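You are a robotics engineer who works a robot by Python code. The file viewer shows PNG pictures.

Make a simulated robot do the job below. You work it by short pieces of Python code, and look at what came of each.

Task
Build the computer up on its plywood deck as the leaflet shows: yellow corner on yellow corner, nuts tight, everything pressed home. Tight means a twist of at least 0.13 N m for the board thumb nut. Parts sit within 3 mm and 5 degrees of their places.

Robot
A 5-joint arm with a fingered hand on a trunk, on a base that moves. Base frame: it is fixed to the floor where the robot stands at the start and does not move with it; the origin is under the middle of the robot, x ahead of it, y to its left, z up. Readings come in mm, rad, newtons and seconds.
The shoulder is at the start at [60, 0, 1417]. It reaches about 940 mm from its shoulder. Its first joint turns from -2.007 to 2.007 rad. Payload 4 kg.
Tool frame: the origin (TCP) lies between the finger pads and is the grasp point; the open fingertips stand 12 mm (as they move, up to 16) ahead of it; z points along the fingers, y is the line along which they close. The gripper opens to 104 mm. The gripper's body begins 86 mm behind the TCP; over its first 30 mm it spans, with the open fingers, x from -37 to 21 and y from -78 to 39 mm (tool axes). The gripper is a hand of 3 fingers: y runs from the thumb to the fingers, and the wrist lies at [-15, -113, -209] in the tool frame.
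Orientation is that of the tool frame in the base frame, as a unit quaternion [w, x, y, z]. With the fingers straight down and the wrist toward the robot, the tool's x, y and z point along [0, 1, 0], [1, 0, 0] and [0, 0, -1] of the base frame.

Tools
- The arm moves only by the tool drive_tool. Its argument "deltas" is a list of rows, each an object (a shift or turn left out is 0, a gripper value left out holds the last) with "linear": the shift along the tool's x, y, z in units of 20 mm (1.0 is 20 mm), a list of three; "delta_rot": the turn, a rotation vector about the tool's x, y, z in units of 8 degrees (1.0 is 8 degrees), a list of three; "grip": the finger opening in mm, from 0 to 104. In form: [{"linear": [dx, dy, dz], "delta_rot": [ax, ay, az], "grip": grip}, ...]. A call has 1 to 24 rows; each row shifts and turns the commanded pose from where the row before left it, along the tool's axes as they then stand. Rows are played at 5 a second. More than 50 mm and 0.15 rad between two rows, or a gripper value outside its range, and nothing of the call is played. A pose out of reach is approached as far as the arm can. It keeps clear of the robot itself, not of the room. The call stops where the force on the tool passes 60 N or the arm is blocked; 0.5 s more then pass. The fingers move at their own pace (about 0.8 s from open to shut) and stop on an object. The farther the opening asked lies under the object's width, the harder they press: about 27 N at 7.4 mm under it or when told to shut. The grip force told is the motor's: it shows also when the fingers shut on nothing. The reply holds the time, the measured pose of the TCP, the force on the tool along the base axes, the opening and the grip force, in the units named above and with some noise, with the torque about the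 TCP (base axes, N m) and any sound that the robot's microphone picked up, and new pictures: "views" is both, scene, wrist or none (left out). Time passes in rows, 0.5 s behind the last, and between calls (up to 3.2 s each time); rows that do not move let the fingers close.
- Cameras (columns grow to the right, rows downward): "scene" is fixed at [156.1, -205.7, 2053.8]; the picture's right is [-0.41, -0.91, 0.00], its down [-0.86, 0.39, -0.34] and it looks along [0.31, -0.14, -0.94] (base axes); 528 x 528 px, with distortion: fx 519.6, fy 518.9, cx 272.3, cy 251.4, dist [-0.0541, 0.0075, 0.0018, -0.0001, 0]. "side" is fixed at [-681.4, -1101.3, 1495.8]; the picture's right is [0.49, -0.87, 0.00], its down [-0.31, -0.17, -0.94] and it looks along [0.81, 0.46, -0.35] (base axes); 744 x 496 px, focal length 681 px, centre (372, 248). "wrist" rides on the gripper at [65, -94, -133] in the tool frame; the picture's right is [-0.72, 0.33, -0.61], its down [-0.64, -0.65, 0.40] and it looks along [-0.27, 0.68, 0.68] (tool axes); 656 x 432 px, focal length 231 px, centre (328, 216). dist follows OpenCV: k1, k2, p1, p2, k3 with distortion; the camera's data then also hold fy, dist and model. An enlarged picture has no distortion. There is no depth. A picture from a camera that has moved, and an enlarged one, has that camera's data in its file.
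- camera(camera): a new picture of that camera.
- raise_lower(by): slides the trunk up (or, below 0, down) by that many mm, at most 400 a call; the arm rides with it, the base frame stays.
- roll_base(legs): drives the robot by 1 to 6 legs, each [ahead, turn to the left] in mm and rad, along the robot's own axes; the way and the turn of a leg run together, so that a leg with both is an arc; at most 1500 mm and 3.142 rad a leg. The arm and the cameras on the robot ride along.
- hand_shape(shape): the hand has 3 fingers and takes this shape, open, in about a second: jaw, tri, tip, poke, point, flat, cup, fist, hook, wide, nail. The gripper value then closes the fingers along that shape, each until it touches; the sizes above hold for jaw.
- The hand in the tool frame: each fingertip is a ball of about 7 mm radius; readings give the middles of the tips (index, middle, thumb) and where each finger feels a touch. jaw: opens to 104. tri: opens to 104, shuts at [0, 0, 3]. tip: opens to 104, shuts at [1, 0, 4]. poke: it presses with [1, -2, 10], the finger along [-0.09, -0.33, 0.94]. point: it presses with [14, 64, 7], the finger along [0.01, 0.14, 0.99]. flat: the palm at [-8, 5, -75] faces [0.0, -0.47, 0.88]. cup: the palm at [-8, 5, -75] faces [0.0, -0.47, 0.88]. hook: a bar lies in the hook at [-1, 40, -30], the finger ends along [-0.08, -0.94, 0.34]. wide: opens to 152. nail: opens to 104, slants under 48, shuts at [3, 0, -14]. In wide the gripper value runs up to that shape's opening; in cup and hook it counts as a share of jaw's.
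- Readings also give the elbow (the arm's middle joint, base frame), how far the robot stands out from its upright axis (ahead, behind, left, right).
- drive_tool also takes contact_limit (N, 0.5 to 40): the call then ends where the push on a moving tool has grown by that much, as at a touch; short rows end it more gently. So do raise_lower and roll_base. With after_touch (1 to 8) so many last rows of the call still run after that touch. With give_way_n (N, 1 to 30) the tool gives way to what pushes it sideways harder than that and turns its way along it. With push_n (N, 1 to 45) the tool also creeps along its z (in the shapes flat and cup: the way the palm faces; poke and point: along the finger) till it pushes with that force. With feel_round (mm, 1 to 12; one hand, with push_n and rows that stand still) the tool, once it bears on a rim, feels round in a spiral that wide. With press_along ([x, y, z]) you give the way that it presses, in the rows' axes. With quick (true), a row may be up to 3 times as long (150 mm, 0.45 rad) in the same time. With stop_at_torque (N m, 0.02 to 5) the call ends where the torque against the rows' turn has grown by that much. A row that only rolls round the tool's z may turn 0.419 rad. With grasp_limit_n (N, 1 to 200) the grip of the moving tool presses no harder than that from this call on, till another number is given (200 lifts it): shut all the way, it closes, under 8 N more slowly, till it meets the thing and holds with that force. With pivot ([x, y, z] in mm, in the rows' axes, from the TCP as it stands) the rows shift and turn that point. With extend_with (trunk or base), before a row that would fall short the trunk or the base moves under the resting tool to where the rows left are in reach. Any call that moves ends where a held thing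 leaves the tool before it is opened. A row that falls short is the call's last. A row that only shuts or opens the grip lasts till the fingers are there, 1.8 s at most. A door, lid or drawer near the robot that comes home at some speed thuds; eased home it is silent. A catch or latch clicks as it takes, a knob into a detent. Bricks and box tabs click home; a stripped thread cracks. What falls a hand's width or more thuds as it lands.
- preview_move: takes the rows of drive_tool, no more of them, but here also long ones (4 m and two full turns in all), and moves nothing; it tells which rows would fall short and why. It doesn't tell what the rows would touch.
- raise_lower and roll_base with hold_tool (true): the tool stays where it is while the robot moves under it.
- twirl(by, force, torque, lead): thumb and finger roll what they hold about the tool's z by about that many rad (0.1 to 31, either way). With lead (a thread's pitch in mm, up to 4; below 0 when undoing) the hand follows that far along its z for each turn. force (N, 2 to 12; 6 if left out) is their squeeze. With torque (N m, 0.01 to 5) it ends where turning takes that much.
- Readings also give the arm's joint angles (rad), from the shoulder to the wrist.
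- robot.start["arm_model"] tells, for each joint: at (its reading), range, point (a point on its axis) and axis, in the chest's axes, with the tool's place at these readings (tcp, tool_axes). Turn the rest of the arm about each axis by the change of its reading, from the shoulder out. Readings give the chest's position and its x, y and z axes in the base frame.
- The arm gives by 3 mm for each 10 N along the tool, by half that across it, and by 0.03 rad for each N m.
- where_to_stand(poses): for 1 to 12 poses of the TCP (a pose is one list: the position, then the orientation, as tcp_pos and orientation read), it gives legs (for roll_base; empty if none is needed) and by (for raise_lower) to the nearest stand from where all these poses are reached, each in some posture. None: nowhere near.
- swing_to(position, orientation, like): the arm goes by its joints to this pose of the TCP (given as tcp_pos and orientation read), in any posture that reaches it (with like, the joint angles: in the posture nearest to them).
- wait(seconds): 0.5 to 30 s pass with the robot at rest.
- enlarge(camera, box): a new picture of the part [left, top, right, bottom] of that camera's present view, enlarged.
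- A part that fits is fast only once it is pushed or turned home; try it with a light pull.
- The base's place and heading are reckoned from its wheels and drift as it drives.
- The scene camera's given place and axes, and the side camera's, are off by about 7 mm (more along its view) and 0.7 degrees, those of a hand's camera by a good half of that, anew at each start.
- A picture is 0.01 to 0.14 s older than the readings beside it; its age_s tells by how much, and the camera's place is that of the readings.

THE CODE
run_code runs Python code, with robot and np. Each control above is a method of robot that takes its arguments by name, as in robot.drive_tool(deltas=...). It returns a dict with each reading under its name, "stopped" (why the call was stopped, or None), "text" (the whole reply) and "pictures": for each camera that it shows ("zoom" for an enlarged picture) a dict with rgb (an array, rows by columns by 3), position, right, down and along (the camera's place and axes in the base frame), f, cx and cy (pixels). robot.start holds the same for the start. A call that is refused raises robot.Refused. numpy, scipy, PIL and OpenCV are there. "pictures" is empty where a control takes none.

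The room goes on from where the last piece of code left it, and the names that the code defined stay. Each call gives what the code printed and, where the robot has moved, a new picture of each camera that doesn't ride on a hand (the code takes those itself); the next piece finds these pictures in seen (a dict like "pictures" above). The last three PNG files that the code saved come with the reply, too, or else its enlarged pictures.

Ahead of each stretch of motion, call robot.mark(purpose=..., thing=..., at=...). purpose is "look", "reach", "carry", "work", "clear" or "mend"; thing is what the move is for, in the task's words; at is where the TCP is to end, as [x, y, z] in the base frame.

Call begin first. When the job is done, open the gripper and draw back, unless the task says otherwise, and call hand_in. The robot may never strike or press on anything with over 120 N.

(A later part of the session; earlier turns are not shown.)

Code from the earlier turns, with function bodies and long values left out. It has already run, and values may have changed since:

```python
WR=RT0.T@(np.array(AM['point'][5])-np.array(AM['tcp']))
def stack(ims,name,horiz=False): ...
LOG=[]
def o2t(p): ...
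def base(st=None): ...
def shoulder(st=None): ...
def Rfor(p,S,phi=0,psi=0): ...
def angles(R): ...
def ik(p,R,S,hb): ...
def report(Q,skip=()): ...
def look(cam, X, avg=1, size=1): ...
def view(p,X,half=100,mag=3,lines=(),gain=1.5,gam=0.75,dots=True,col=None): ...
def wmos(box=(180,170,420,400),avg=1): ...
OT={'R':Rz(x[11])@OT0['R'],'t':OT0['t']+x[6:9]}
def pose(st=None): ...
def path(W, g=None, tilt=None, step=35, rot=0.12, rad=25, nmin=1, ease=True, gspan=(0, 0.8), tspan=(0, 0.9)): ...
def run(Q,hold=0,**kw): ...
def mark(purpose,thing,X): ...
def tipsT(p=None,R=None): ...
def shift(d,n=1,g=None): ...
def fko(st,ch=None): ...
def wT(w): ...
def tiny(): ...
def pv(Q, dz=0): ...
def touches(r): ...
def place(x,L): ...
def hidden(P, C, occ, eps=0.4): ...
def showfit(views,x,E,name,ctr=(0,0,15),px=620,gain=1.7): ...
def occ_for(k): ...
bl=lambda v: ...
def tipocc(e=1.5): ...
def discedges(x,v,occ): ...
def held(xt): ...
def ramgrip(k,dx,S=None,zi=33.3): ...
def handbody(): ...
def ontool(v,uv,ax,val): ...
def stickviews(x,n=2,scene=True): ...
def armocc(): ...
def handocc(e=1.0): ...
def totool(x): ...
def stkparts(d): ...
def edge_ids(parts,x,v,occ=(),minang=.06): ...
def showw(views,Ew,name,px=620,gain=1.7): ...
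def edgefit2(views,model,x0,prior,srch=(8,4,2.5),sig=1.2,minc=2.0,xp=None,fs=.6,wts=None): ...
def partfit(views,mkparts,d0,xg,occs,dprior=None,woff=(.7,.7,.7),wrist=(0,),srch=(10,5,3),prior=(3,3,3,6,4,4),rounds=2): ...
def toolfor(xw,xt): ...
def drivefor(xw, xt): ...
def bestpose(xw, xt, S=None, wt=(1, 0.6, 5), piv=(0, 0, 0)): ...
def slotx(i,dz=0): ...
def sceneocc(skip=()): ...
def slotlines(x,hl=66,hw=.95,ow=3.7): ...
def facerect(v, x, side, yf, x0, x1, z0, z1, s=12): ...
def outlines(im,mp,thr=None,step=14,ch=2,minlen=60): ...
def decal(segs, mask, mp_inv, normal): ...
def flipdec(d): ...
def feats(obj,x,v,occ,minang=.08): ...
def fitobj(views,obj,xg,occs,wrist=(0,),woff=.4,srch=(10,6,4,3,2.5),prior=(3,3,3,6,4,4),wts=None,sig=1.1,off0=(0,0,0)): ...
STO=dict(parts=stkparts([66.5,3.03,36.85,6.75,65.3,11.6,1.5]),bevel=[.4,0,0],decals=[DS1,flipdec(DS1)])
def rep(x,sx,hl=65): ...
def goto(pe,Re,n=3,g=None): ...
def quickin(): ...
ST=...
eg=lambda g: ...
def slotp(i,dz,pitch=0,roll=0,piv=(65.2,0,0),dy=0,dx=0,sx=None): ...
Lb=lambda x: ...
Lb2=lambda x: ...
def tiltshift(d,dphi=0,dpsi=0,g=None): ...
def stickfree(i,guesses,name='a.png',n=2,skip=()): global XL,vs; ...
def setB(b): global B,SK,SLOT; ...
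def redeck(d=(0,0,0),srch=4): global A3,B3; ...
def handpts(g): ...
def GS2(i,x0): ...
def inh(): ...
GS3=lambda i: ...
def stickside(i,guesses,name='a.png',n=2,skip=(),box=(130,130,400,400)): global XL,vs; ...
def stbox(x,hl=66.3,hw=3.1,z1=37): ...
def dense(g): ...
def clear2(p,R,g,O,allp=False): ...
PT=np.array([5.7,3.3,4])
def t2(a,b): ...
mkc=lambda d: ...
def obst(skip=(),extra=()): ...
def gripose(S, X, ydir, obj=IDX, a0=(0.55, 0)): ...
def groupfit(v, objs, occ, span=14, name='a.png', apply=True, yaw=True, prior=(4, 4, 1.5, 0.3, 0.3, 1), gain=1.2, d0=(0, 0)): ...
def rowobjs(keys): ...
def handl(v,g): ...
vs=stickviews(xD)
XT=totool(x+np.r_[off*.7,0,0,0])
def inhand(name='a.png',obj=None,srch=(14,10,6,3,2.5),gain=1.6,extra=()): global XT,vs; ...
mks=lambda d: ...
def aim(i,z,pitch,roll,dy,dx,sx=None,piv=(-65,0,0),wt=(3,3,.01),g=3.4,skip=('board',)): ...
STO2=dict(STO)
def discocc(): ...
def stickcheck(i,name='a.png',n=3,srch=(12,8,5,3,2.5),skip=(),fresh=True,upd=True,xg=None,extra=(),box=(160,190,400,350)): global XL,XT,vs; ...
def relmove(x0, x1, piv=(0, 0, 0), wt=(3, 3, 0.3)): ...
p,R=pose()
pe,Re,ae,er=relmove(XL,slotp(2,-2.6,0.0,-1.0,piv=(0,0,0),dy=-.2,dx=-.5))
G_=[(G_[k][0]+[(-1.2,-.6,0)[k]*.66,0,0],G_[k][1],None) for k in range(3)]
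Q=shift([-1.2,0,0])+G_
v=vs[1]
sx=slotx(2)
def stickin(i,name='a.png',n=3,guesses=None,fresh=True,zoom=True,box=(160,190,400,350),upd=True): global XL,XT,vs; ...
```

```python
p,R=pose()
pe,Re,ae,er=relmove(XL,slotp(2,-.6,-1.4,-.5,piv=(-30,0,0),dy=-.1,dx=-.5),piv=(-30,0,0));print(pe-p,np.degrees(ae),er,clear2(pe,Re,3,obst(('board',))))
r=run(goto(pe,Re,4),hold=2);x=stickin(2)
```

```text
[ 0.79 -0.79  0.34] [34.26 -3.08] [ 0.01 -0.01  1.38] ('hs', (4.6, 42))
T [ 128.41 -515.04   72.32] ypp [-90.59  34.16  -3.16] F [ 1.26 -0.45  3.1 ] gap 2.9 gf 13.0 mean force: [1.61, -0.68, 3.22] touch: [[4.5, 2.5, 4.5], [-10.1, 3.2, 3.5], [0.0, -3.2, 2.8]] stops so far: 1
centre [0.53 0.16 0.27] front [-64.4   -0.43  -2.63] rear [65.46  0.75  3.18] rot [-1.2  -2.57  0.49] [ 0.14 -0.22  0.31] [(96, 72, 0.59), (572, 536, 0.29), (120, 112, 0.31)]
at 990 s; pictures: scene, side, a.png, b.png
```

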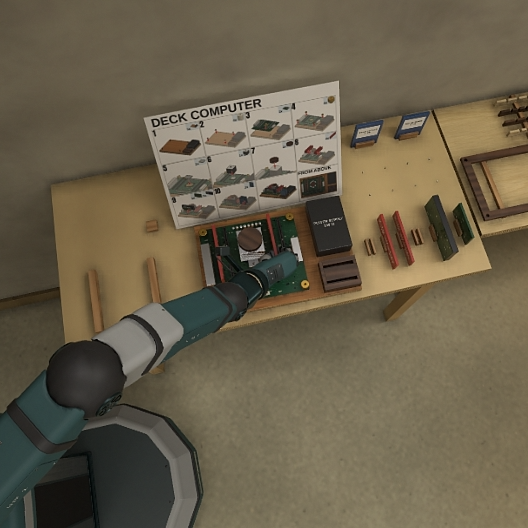

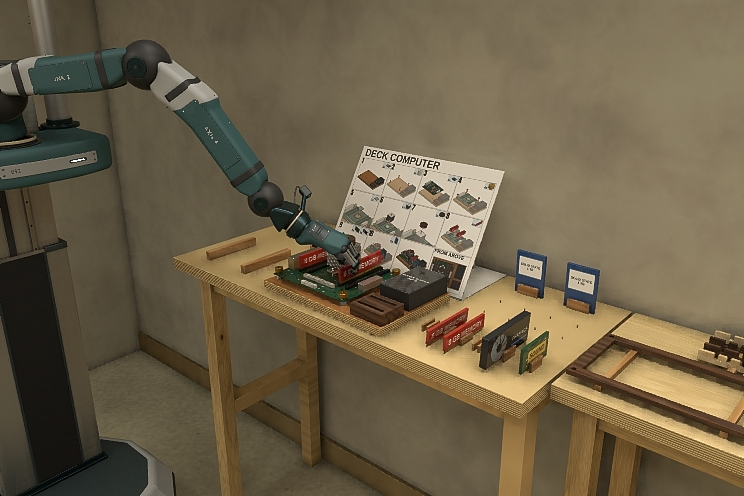

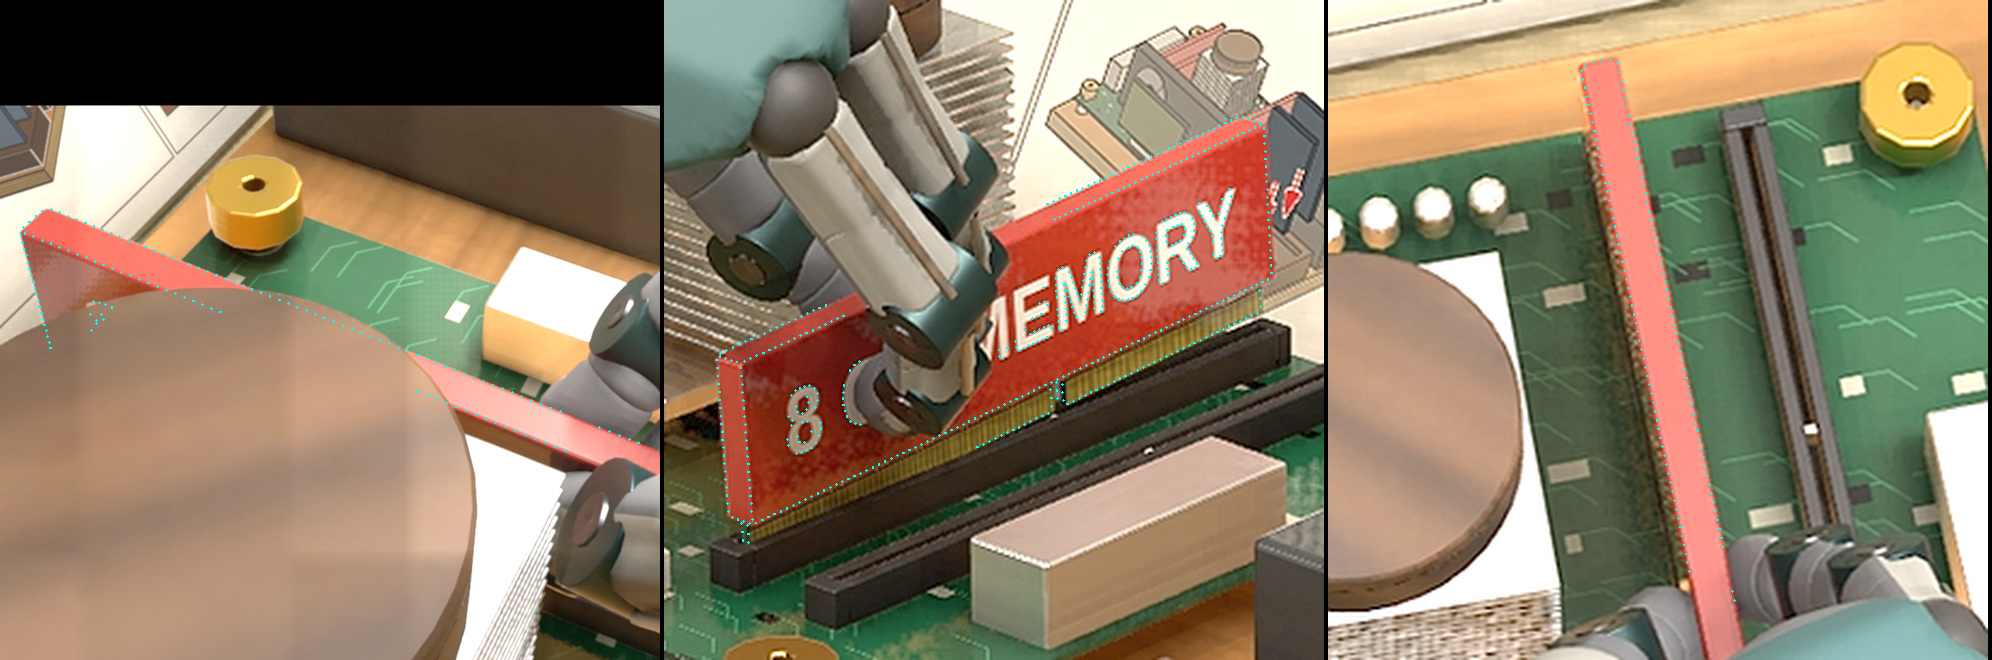

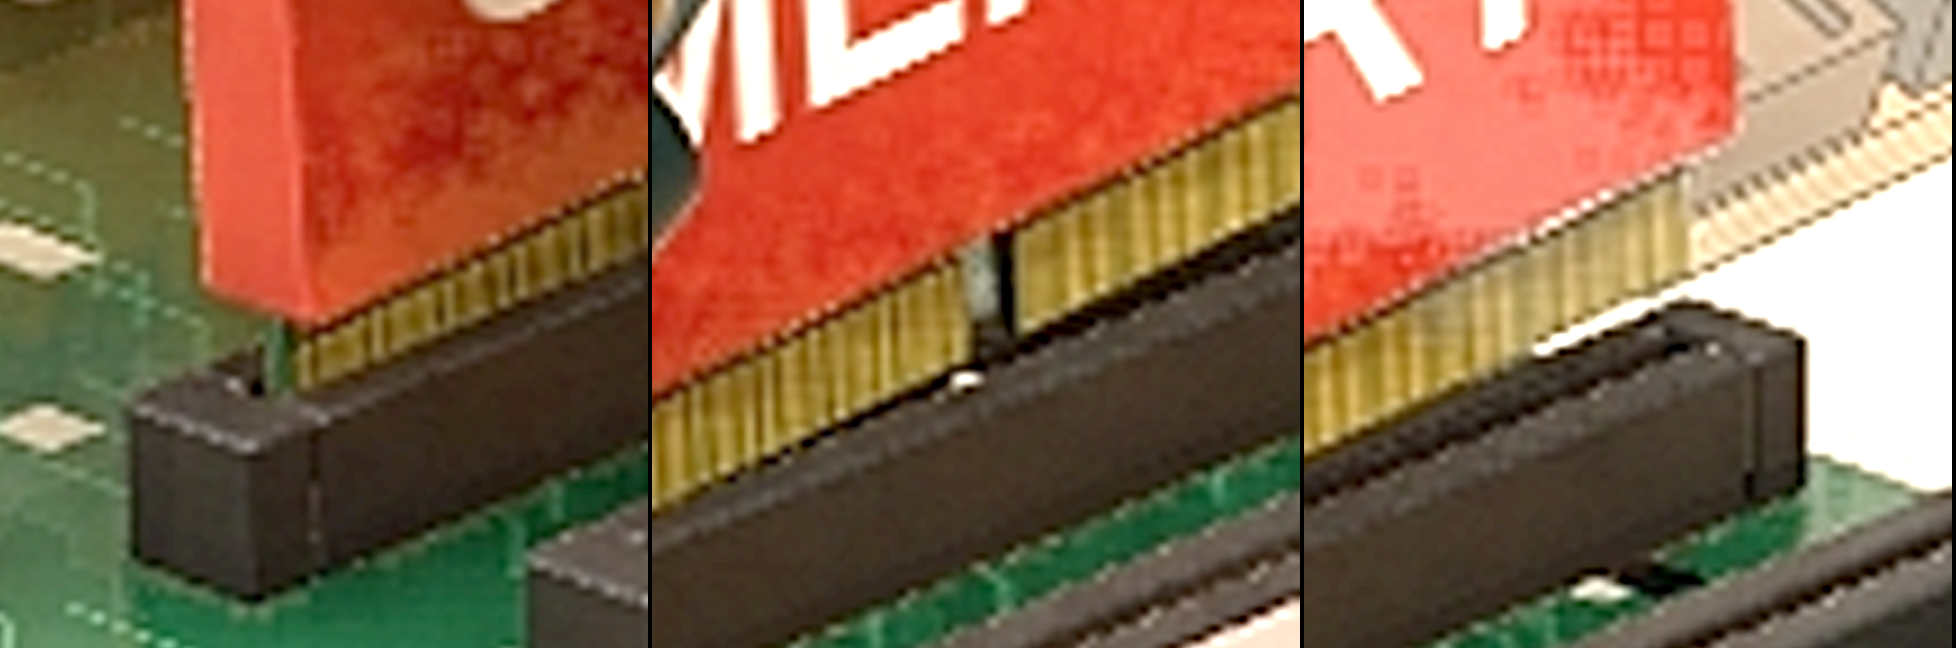

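```python
mark('work','RAM stick',pose()[0]-[0,0,4])
r=run(shift([-.2,0,-1.7])+shift([-.4,0,-3.4])+shift([-.6,0,-5]),hold=2);print(ST['fingertips']);x=stickin(2)
```

```text
T [ 127.34 -516.24   69.19] ypp [-90.71  34.22  -3.26] F [1.3  0.06 7.3 ] gap 3.0 gf 12.8 mean force: [0.95, -0.33, 8.03] touch: [[6.4, 3.0, 3.3], [-10.8, 2.9, 4.2], [-0.2, -3.2, 1.9]] stops so far: 1
[[5.7, 7.5, 3.8], [-10.7, 8.2, 3.6], [0.3, -8.0, 2.9]]
centre [ 0.17 -0.26 -0.85] front [-64.72  -0.31  -4.7 ] rear [65.06 -0.21  2.99] rot [-0.76 -3.39  0.02] [-0.05 -0.33  0.26] [(78, 55, 0.8), (543, 515, 0.29), (126, 118, 0.3)]
at 992 s; pictures: scene, side, a.png, b.png
```

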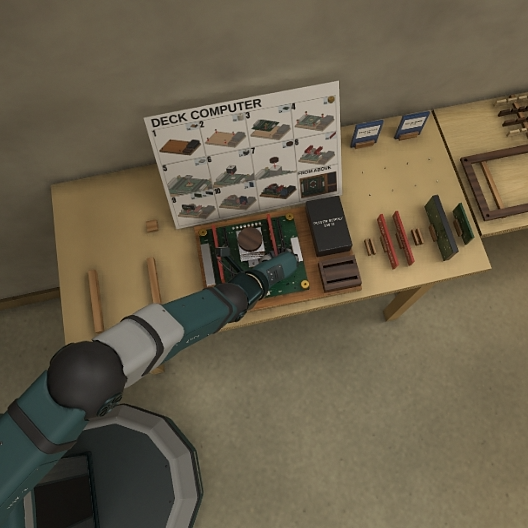

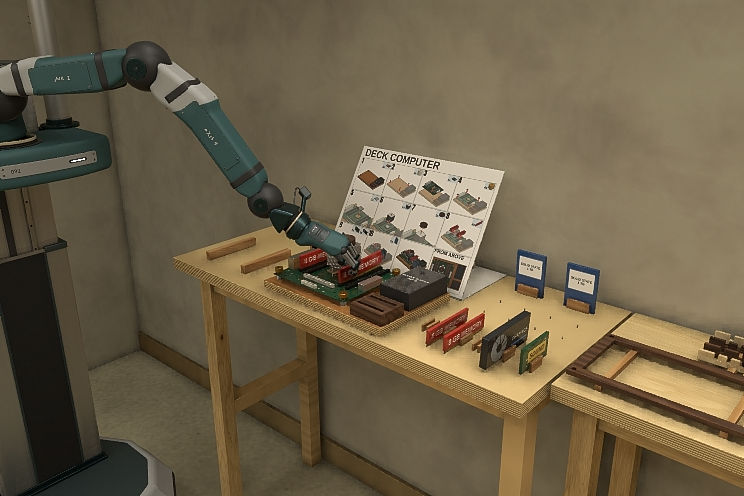

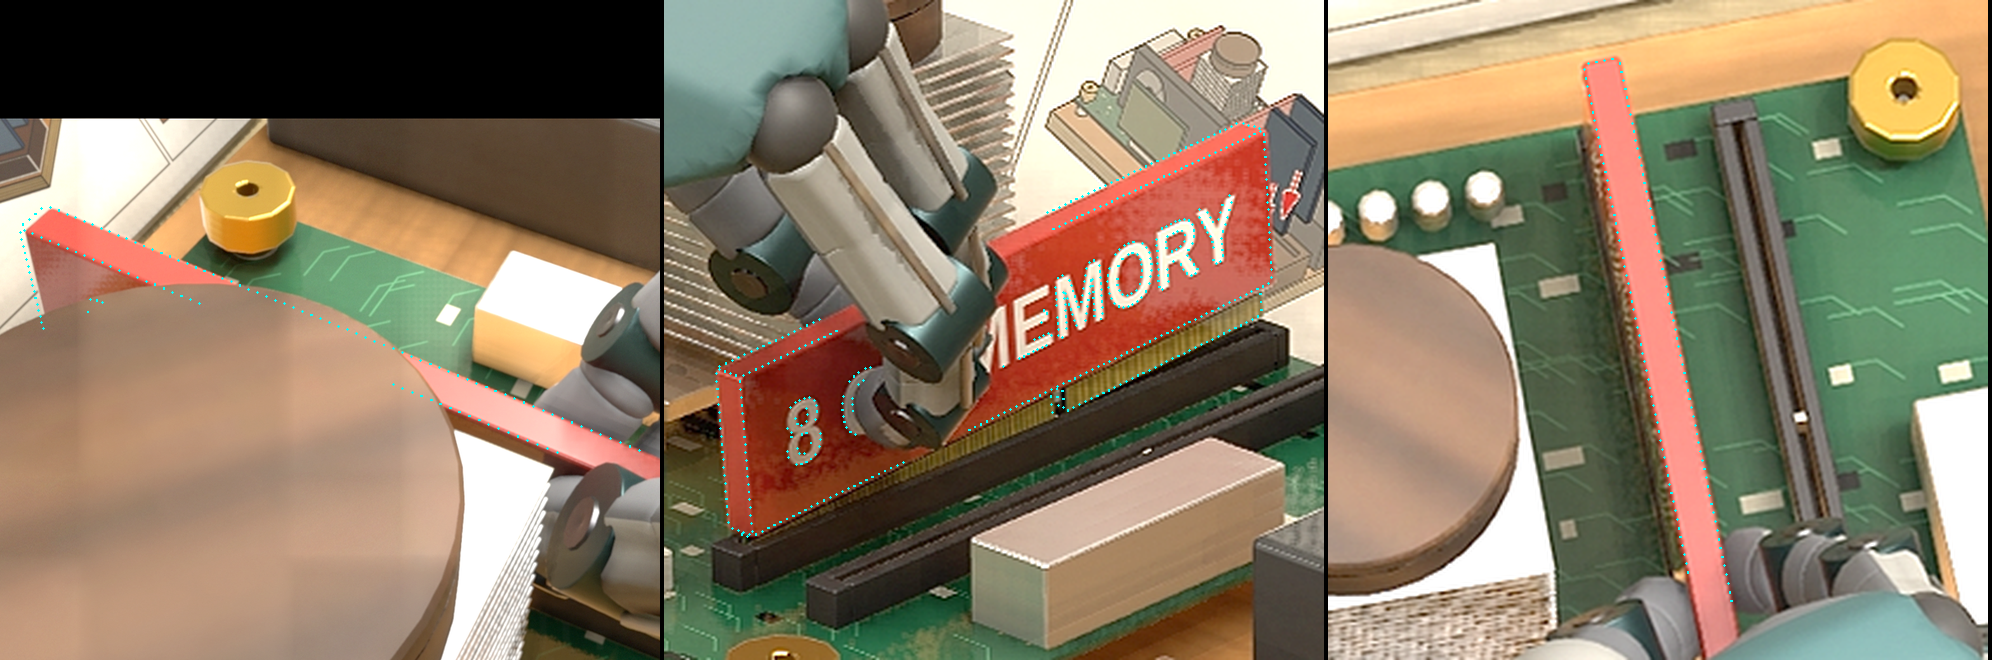

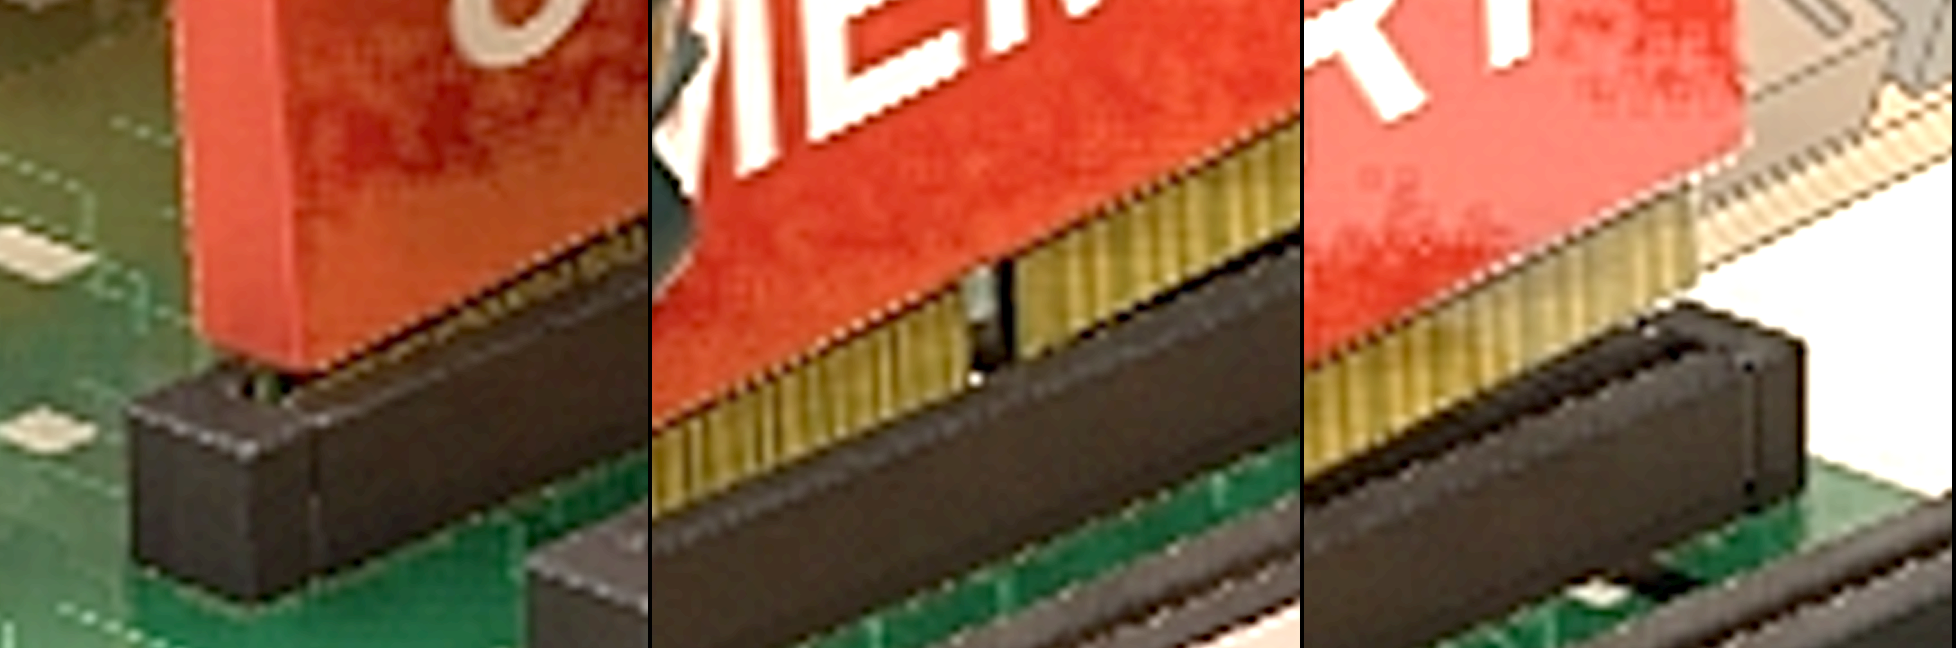

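```python
p,R=pose()
pe,Re,ae,er=relmove(XL,slotp(2,-5.0,-.6,0.3,piv=(-65,0,0),dy=-.2,dx=.0),piv=(-65,0,0));print(pe-p,np.degrees(ae),er,clear2(pe,Re,3,obst(('board',))))
r=run(goto(pe,Re,3),hold=2);print(ST['fingertips']);x=stickin(2)
```

```text
[ 1.24  0.58 -2.06] [31.47 -2.17] [ 0.01 -0.01  1.66] ('hs', (4.3, 16))
T [ 128.05 -515.72   67.02] ypp [-89.11  31.52  -2.19] F [-0.9  0.8 10.1] gap 2.8 gf 12.8 mean force: [-1.03, 0.93, 9.37] touch: [[6.1, 1.6, 2.9], [-11.4, 1.6, 4.2], [0.0, -4.3, 2.6]] stops so far: 1
[[6.0, 7.0, 3.0], [-10.4, 6.7, 2.6], [0.2, -9.4, 3.7]]
centre [ 0.01 -0.37 -1.51] front [-64.89  -0.49  -5.15] rear [64.91 -0.25  2.12] rot [-3.6  -3.21  0.01] [-0.37  0.12 -0.43] [(87, 55, 1.0), (519, 498, 0.3), (4, 0, 1.81)]
at 993 s; pictures: scene, side, a.png, b.png
```

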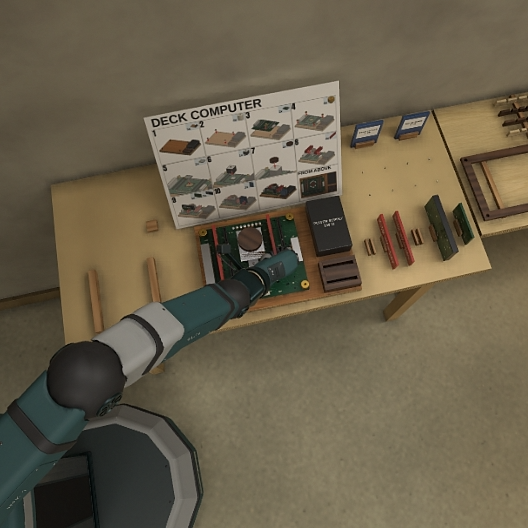

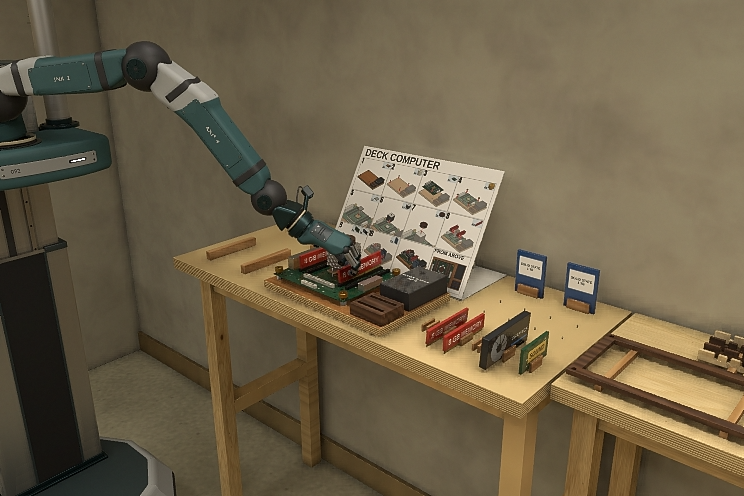

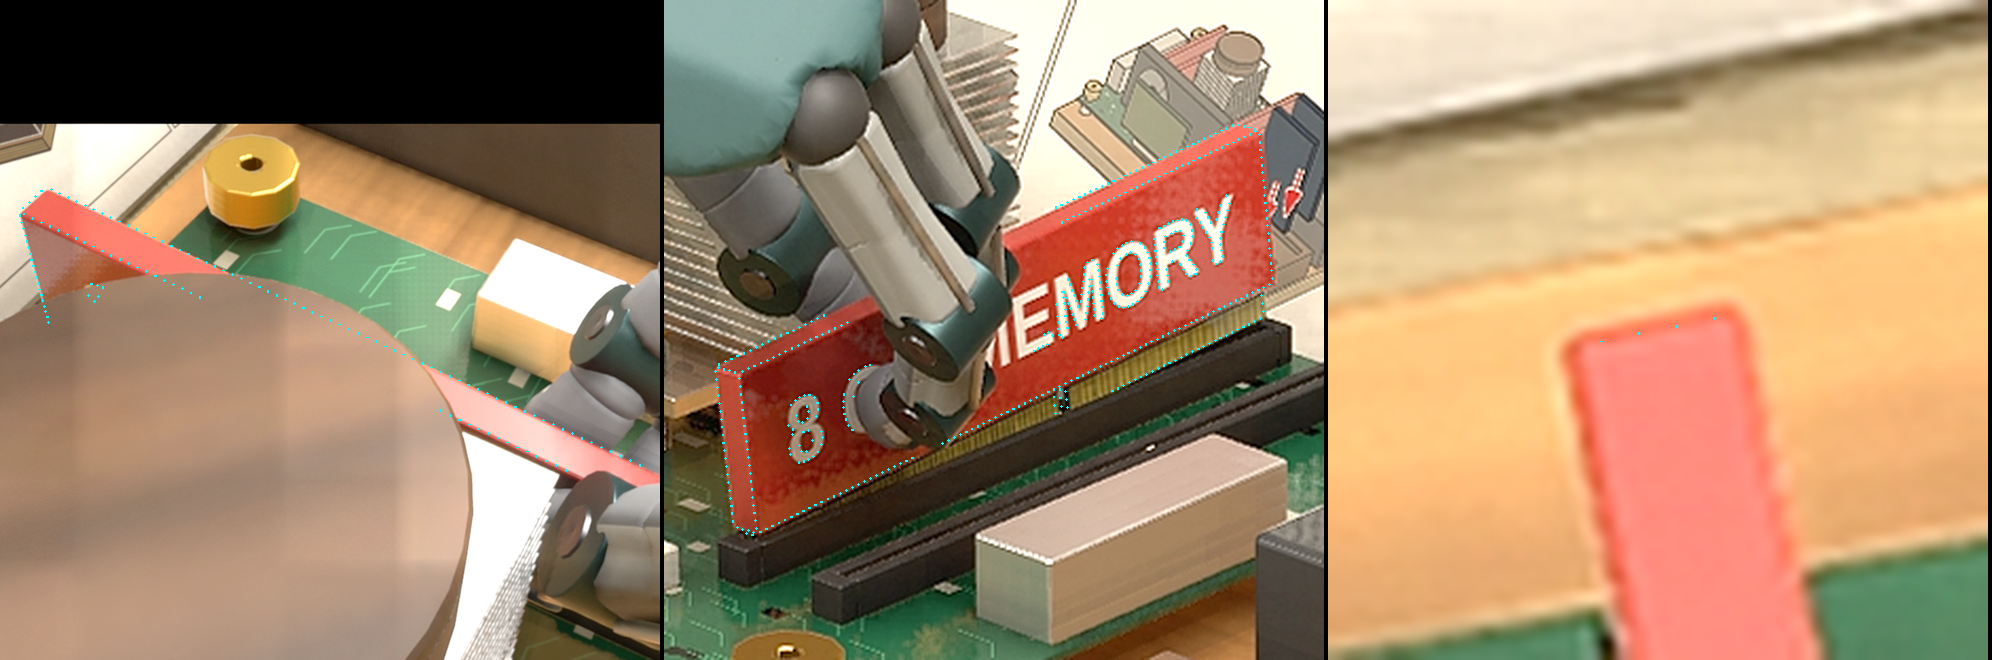

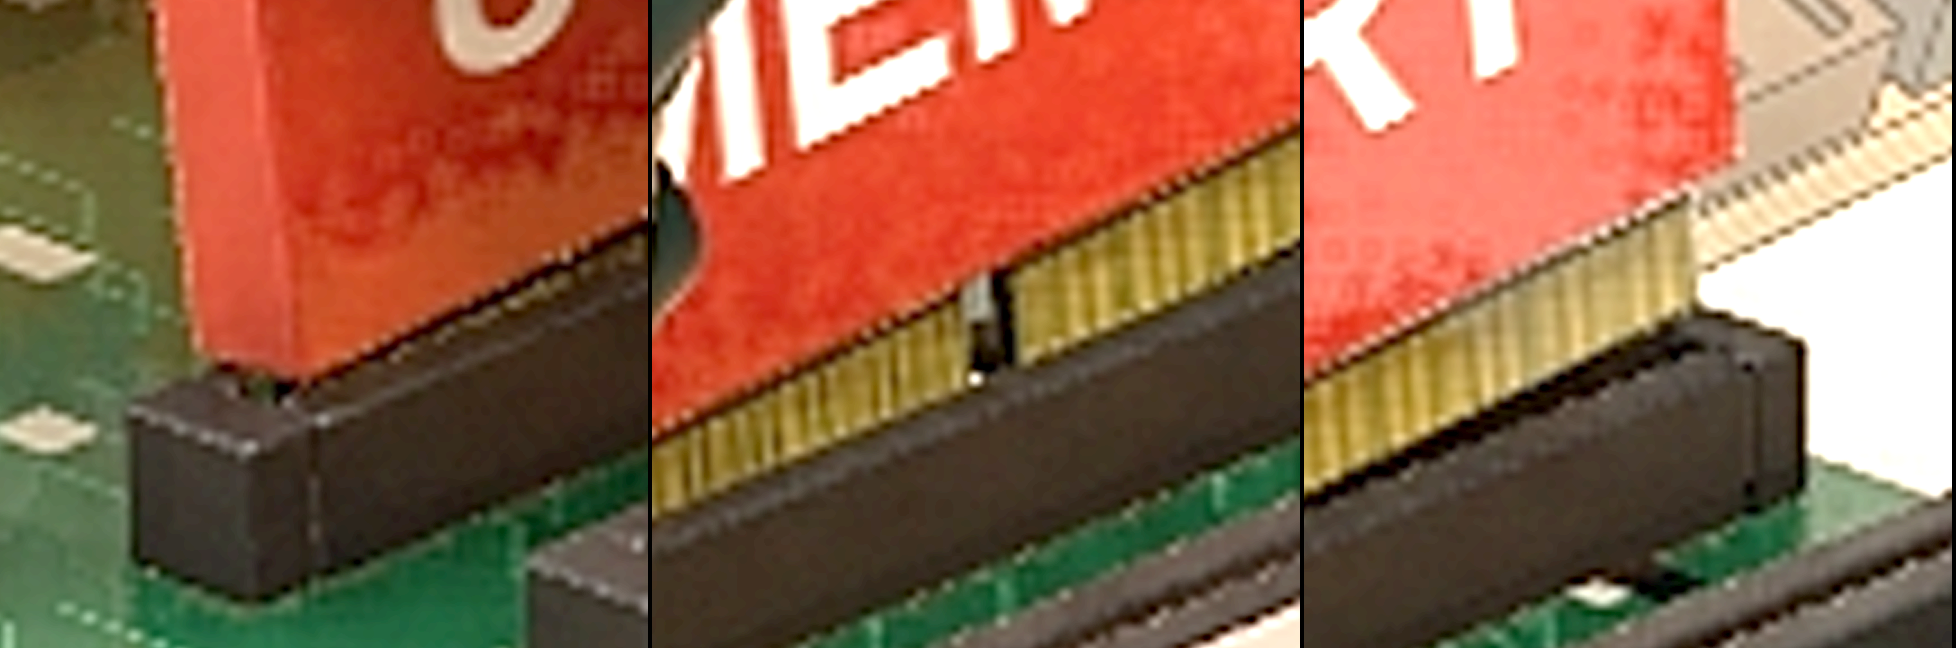

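```python
for r_ in LOG:
    if 955<r_['time_s']<967:
        p_,R_=fko(r_);R_=OT['R']@R_;print(r_['time_s'],o2t(p_).round(1),np.degrees(angles(R_)).round(1),(OT['R']@np.array(r_['force'])).round(1),(o2t(p_)+np.array(r_['fingertips'])@R_.T).round(1).tolist(),touches(r_))
p,R=pose();mark('clear','RAM stick',p+[0,0,24])
Q=shift([-.3,0,3])+shift([-.6,0,6])+shift([-.6,.3,7],g=9.5)+shift([-.6,.3,8],g=9.5)+shift([-.6,.3,14],g=9.5)+shift([-.6,0,23],g=9.5)+shift([-.6,0,30],g=9.5)
r=run(Q,hold=1,grasp_limit_n=5);print(tipsT().round(1));x=stickin(2,upd=False)
```

```text
955.1 [ 134.7 -389.9   70.6] [-93.3  38.5  -4.5] [-0.6  1.  10.1] [[141.4, -397.5, 72.2], [126.8, -397.5, 62.0], [137.0, -382.3, 68.7]] [[6.2, 2.9, 3.7], [-10.7, 3.2, 3.4], [0.8, -2.9, 2.8]]
956.9 [ 133.9 -388.6   64.8] [-93.3  38.5  -4.5] [-0.4 -1.   4.9] [[141.4, -395.1, 66.0], [126.9, -396.7, 57.0], [137.1, -383.7, 65.1]] [[5.8, 4.9, 4.4], [-9.4, 2.9, 2.4], [2.0, -2.8, 2.3]]
958.0 [ 132.9 -387.2   63.9] [-93.3  38.1  -3.8] [-0.6 -1.2  2.4] [[140.7, -393.4, 65.9], [125.9, -395.5, 55.8], [135.3, -380.9, 63.0]] [[6.1, 2.3, 3.5], [-11.2, 3.4, 3.0], [0.7, -3.3, 1.9]]
959.2 [ 133.8 -386.9   73.5] [-93.3  38.1  -3.8] [ 0.1  1.4 -0.4] [[140.9, -397.4, 75.9], [128.0, -396.6, 64.8], [136.6, -377.9, 72.6]] [None, [-10.4, 3.6, 2.8], [0.8, -2.7, 2.6]]
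962.3 [ 151.7 -391.3   93.4] [-46.2  -5.1  -0.3] [-0.3  1.   0.2] [[157.8, -390.0, 88.9], [146.9, -401.2, 91.6], [151.5, -392.8, 93.6]] None
964.9 [ 154.5 -391.8   83.8] [-46.3  -5.   -1. ] [ 2.1  1.2 15.6] [[161.0, -389.4, 79.0], [149.7, -401.7, 82.1], [153.8, -394.6, 82.5]] None
965.9 [ 149.  -390.6  107.6] [-46.3  -5.1  -0.3] [0.4 0.7 0.5] [[155.9, -389.9, 102.7], [144.2, -400.4, 105.9], [148.6, -393.8, 107.3]] None
T [ 127.29 -514.67   93.14] ypp [-89.03  31.29  -2.  ] F [-0.12  0.19  0.1 ] gap 8.9 gf 0.0 stops so far: 1
[[ 134.6 -525.1   93. ]
 [ 119.4 -527.2   84. ]
 [ 129.1 -502.1   90. ]]
centre [ 0.13 -0.1  -1.47] front [-64.77  -0.24  -5.03] rear [65.03  0.04  2.09] rot [-1.95 -3.14  0.07] [ 0.21 -0.44  0.49] [(148, 97, 0.89), (731, 696, 0.3), (57, 53, 0.32)]
at 995 s; pictures: scene, side, a.png, b.png
```

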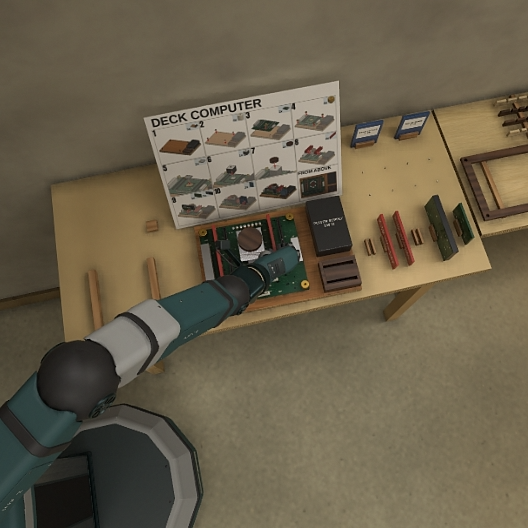

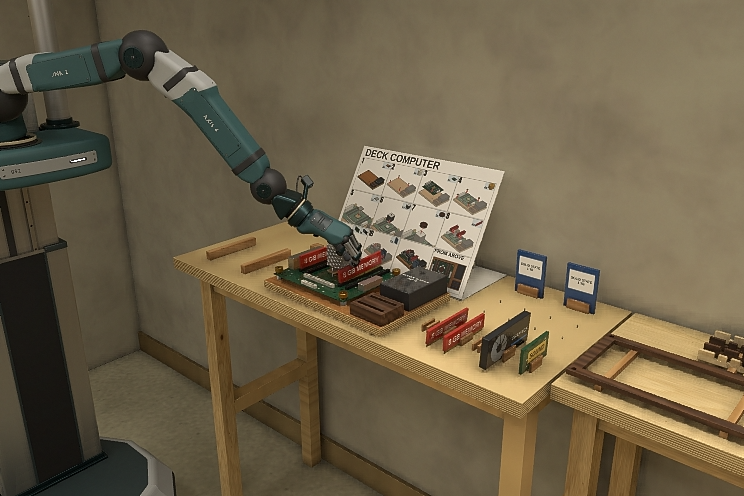

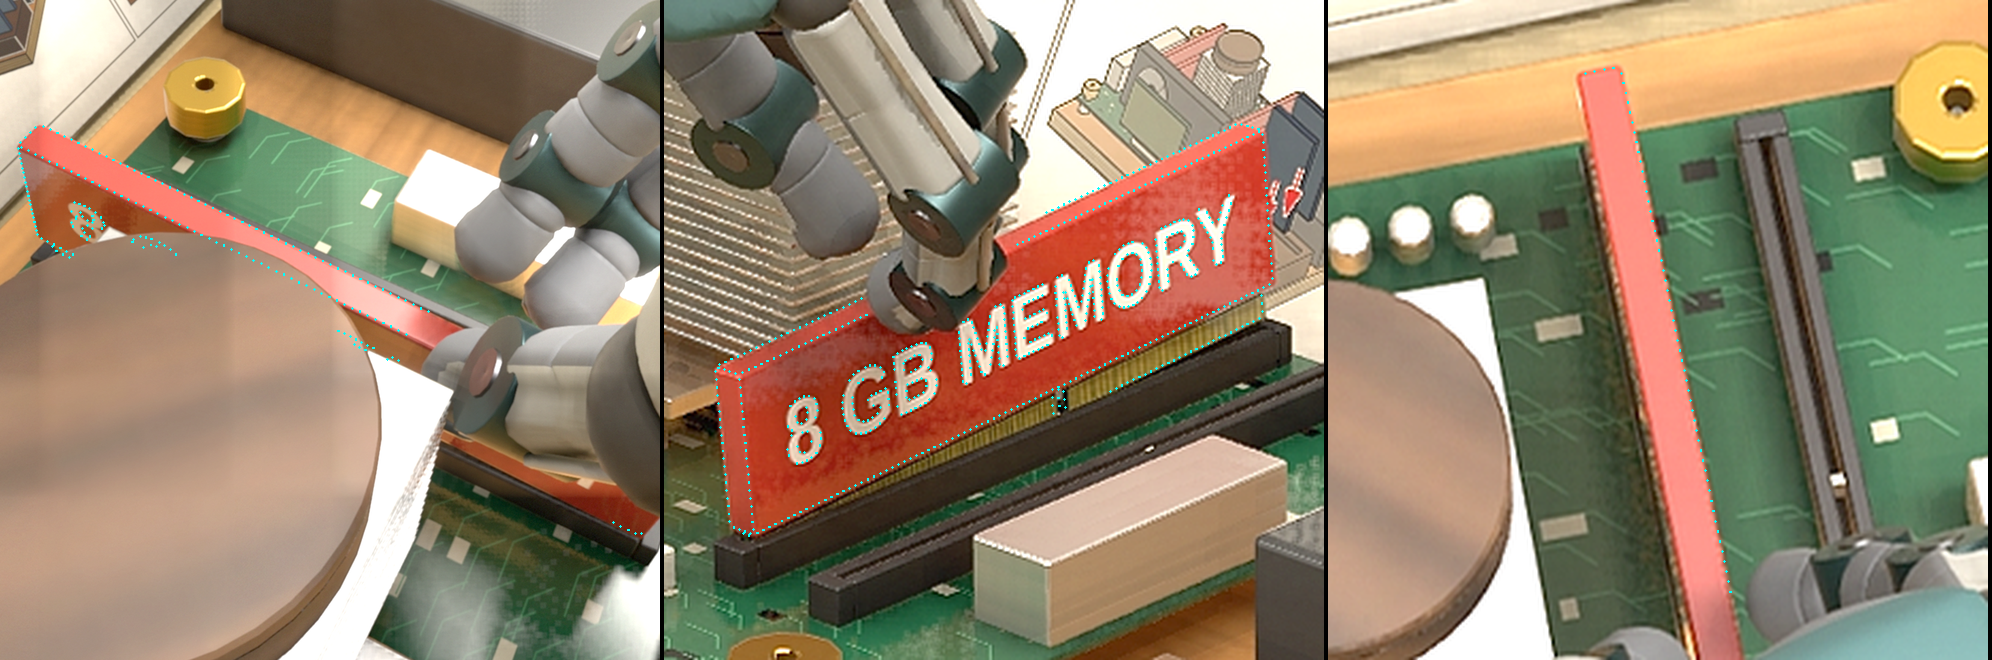

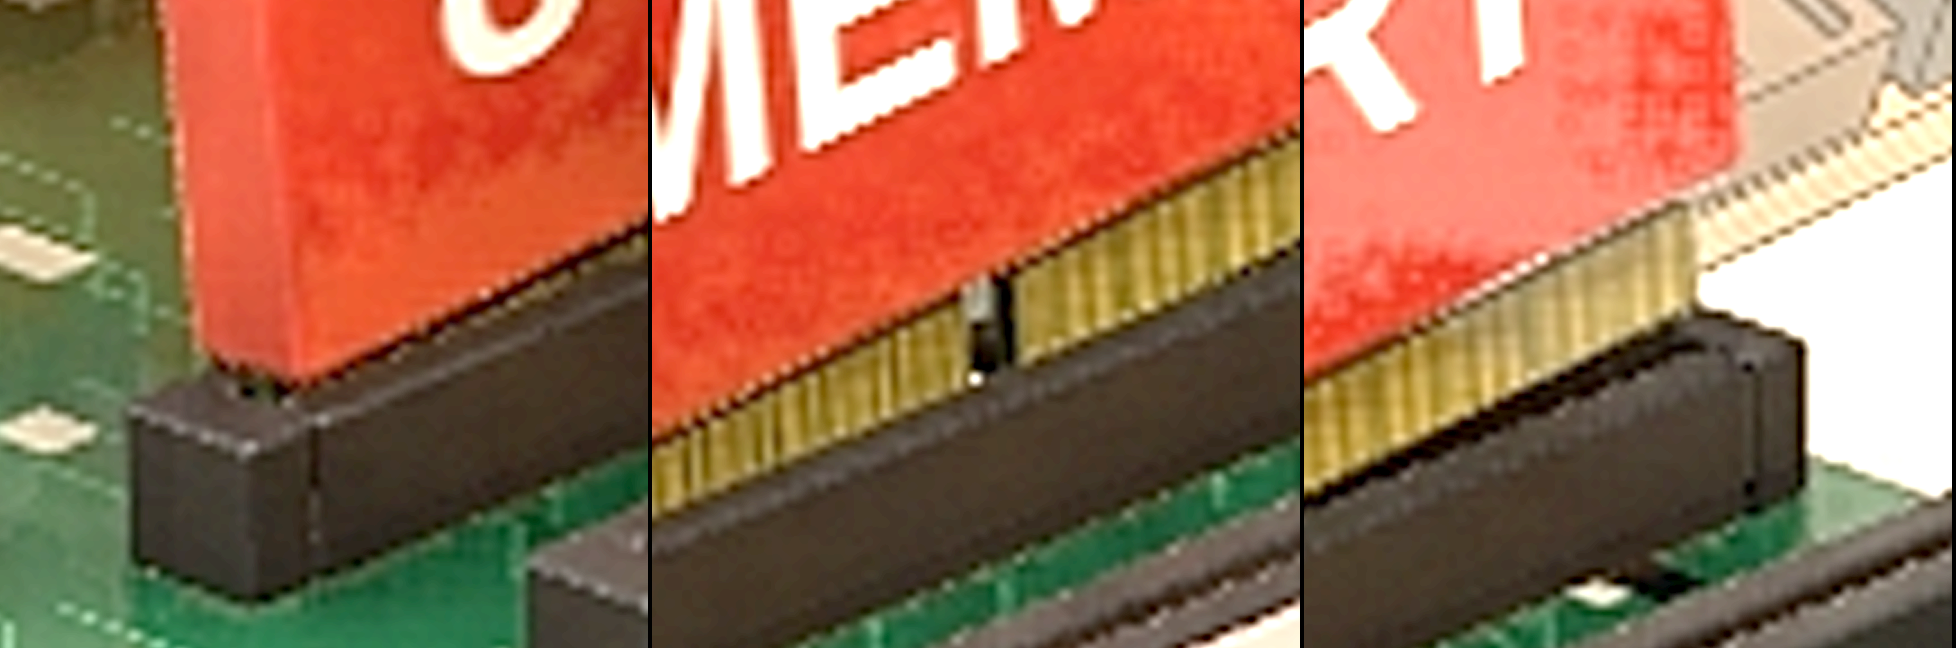

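```python
def presspose(X,tilt):
    a=np.radians(tilt);S=shoulder();p_=np.array(X,float)
    for _ in range(5): p_=np.array(X,float)-Rfor(p_,S,*a)@PT
    return p_,Rfor(p_,S,*a),a
XS3=XL.copy();Xp=place(XS3,[6,0,36.85])+[0,0,7+5]
for tl in ((-3,7),(-5,8),(-8,8),(-5,5),(-10,10),(-8,4)):
    pp,Rp,ap=presspose(Xp,tl);print(tl,Rp[:,2].round(2),clear2(pp-[-3,0,13],Rp,0,obst(),True),(np.array([[5.7,3.3,4],[-10,4,3],[-1.2,.9,0]])@Rp.T).round(1).tolist())
pp,Rp,ap=presspose(Xp,(-6,7));p,R=pose()
Q=path([p+[0,-4,13],pp+[-6,-3,9],pp],g=0,tilt=ap,step=18,rot=.12,rad=12,gspan=(.25,.8),tspan=(.03,.85));report(Q);print(pv(Q))
print([clear2(q[0],q[1],6 if i<3 else 0,obst((),[('s3',stbox(XS3))])) for i,q in enumerate(Q)])
tiny()
```

```text
(-3, 7) [-0.12  0.05 -0.99] [('disc', (0.1, 17)), ('hs', (3.2, 43)), ('board', (26.8, 0))] [[5.9, 1.7, -4.7], [-4.9, -9.6, -2.9], [-0.3, -1.5, -0.0]]
(-5, 8) [-0.16  0.03 -0.99] [('disc', (0.8, 17)), ('hs', (4.1, 43)), ('board', (26.7, 0))] [[5.6, 2.0, -4.9], [-4.4, -9.9, -2.7], [-0.2, -1.5, -0.0]]
(-8, 8) [-0.19 -0.02 -0.98] [('disc', (1.1, 17)), ('hs', (4.5, 43)), ('board', (26.7, 0))] [[5.2, 2.4, -5.2], [-3.5, -10.4, -2.1], [-0.0, -1.5, 0.0]]
(-5, 5) [-0.12 -0.   -0.99] [('disc', (-0.5, 17)), ('hs', (2.4, 43)), ('board', (26.9, 0))] [[5.8, 1.8, -4.8], [-4.4, -10.0, -2.5], [-0.2, -1.5, 0.0]]
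(-10, 10) [-0.24 -0.05 -0.97] [('disc', (2.1, 17)), ('hs', (5.8, 43)), ('board', (26.6, 0))] [[4.7, 2.7, -5.4], [-2.7, -10.7, -1.9], [0.1, -1.5, 0.0]]
(-8, 4) [-0.14 -0.06 -0.99] [('disc', (-0.7, 17)), ('hs', (2.1, 43)), ('board', (27.0, 0))] [[5.5, 2.0, -5.0], [-3.6, -10.4, -1.9], [-0.1, -1.5, 0.1]]
rows 12 clear (3.3, 'hs', 15, 0) | q (array([-0.67,  1.22,  0.6 , -0.15, -0.2 ]), array([-0.61,  1.45,  1.25,  0.56,  0.73]), 685)
every row is in reach
[('hs', (5.9, 15)), ('hs', (7.6, 41)), ('hs', (8.5, 41)), ('hs', (12.0, 41)), ('hs', (12.4, 41)), ('hs', (12.8, 41)), ('hs', (13.2, 41)), ('hs', (13.5, 41)), ('hs', (13.8, 41)), ('s3', (12.1, 0)), ('s3', (8.4, 0)), ('s3', (3.8, 0))]
at 995 s; pictures: scene, side, t.png
```

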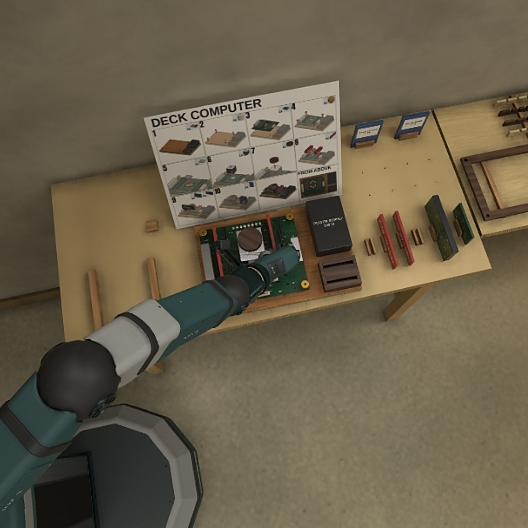

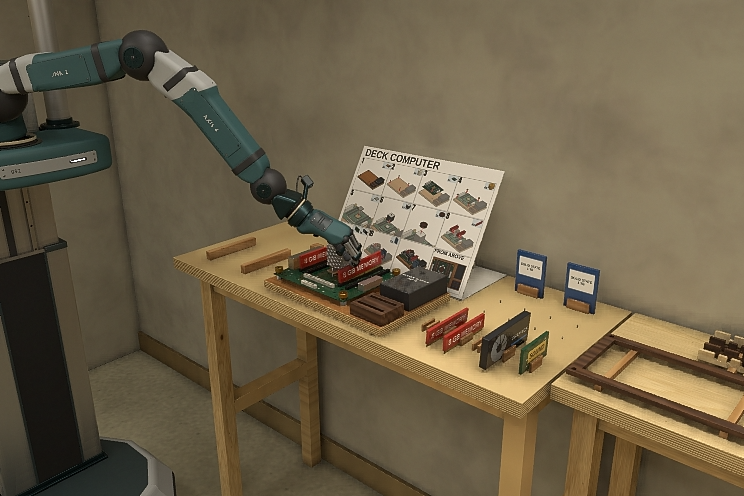

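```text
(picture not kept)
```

```python
Xp=place(XS3,[4,0,36.85])+[0,0,7+5]
for tl in ((0,10),(0,13),(-3,12),(-6,12),(3,12),(-3,15)):
    pp,Rp,ap=presspose(Xp,tl);print(tl,Rp[:,2].round(2),clear2(pp-[-3,0,13],Rp,0,obst(),True)[:2],(np.array([[5.7,3.3,4],[-10,4,3],[-1.2,.9,0]])@Rp.T).round(1).tolist(),round(ik(pp-[0,0,20],Rp,shoulder(),base()[1])[2]))
tiny()
```

```text
Traceback (most recent call last):
  File "code383", line 3, in <module>
    pp,Rp,ap=presspose(Xp,tl);print(tl,Rp[:,2].round(2),clear2(pp-[-3,0,13],Rp,0,obst(),True)[:2],(np.array([[5.7,3.3,4],[-10,4,3],[-1.2,.9,0]])@Rp.T).round(1).tolist(),round(ik(pp-[0,0,20],Rp,shoulder(),base()[1])[2]))
                                                                                                                                                                               ~~~~~~~~~~~~~~~~~~~~~~~~~~~~~~~~~~~~~~~^^^
TypeError: 'NoneType' object is not subscriptable
at 995 s; pictures: none, as the robot has not moved
```

```python
def wd(p_,R_,S=None): S=shoulder() if S is None else S;return round(float(np.linalg.norm(p_+R_@WR-S)))
for ph in (0,4,8,12,16):
  for ps in (4,7,10,13):
    pp,Rp,ap=presspose(Xp,(ph,ps));print((ph,ps),Rp[:,2].round(2),clear2(pp-[-3,0,13],Rp,0,obst(),True)[:2],(np.array([[5.7,3.3,4],[-10,4,3]])@Rp.T).round(1).tolist(),wd(pp-[0,0,20],Rp))
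tiny()
```

```text
(0, 4) [-0.04  0.06 -1.  ] [('disc', (-0.8, 17)), ('hs', (0.9, 43))] [[6.4, 1.1, -4.2], [-5.6, -9.1, -3.3]] 677
(0, 7) [-0.07  0.1  -0.99] [('disc', (0.3, 17)), ('hs', (2.6, 43))] [[6.2, 1.3, -4.4], [-5.7, -9.0, -3.5]] 687
(0, 10) [-0.11  0.14 -0.98] [('disc', (1.7, 17)), ('hs', (4.3, 43))] [[6.1, 1.5, -4.5], [-5.8, -8.8, -3.6]] 698
(0, 13) [-0.14  0.18 -0.97] [('disc', (3.2, 17)), ('hs', (6.0, 43))] [[5.9, 1.7, -4.6], [-5.9, -8.7, -3.8]] 709
(4, 4) [ 0.02  0.1  -1.  ] [('disc', (-1.5, 17)), ('hs', (-0.1, 43))] [[6.7, 0.5, -3.8], [-6.4, -8.3, -4.0]] 674
(4, 7) [-0.    0.14 -0.99] [('disc', (-0.5, 17)), ('hs', (1.5, 43))] [[6.6, 0.6, -4.0], [-6.6, -8.1, -4.2]] 684
(4, 10) [-0.03  0.18 -0.98] [('disc', (0.7, 17)), ('hs', (3.2, 43))] [[6.5, 0.8, -4.1], [-6.8, -7.8, -4.3]] 694
(4, 13) [-0.05  0.23 -0.97] [('disc', (2.1, 17)), ('hs', (4.8, 43))] [[6.4, 0.8, -4.2], [-7.0, -7.5, -4.5]] 705
(8, 4) [ 0.1   0.12 -0.99] [('disc', (-2.3, 17)), ('hs', (-1.3, 43))] [[6.9, -0.1, -3.4], [-7.0, -7.4, -4.6]] 670
(8, 7) [ 0.08  0.17 -0.98] [('disc', (-1.5, 17)), ('hs', (0.3, 43))] [[6.8, -0.0, -3.5], [-7.2, -7.1, -4.8]] 679
(8, 10) [ 0.06  0.21 -0.98] [('disc', (-0.5, 17)), ('hs', (1.8, 43))] [[6.8, -0.0, -3.7], [-7.4, -6.7, -5.0]] 688
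(8, 13) [ 0.05  0.26 -0.96] [('disc', (0.7, 17)), ('hs', (3.3, 43))] [[6.7, -0.0, -3.8], [-7.7, -6.2, -5.2]] 698
(12, 4) [ 0.17  0.14 -0.98] [('disc', (-3.2, 17)), ('hs', (-2.6, 43))] [[7.1, -0.7, -3.0], [-7.4, -6.6, -5.3]] 664
(12, 7) [ 0.16  0.18 -0.97] [('disc', (-2.6, 17)), ('hs', (-1.2, 43))] [[7.0, -0.8, -3.1], [-7.6, -6.1, -5.5]] 672
(12, 10) [ 0.15  0.22 -0.96] [('disc', (-1.8, 17)), ('hs', (0.3, 43))] [[6.9, -0.8, -3.3], [-7.9, -5.6, -5.6]] 681
(12, 13) [ 0.15  0.27 -0.95] [('disc', (-0.9, 17)), ('hs', (1.6, 43))] [[6.9, -0.9, -3.4], [-8.2, -5.0, -5.8]] 690
(16, 4) [ 0.25  0.14 -0.96] [('hs', (-4.1, 43)), ('disc', (-4.1, 17))] [[7.2, -1.4, -2.5], [-7.6, -5.7, -5.9]] 657
(16, 7) [ 0.24  0.18 -0.95] [('disc', (-3.7, 17)), ('hs', (-2.8, 43))] [[7.1, -1.4, -2.7], [-7.8, -5.2, -6.1]] 665
(16, 10) [ 0.24  0.22 -0.95] [('disc', (-3.2, 17)), ('hs', (-1.4, 43))] [[7.0, -1.5, -2.8], [-8.1, -4.6, -6.2]] 673
(16, 13) [ 0.24  0.25 -0.94] [('disc', (-2.5, 17)), ('hs', (-0.1, 43))] [[6.9, -1.7, -3.0], [-8.3, -3.9, -6.4]] 680
at 995 s; pictures: t.png
```

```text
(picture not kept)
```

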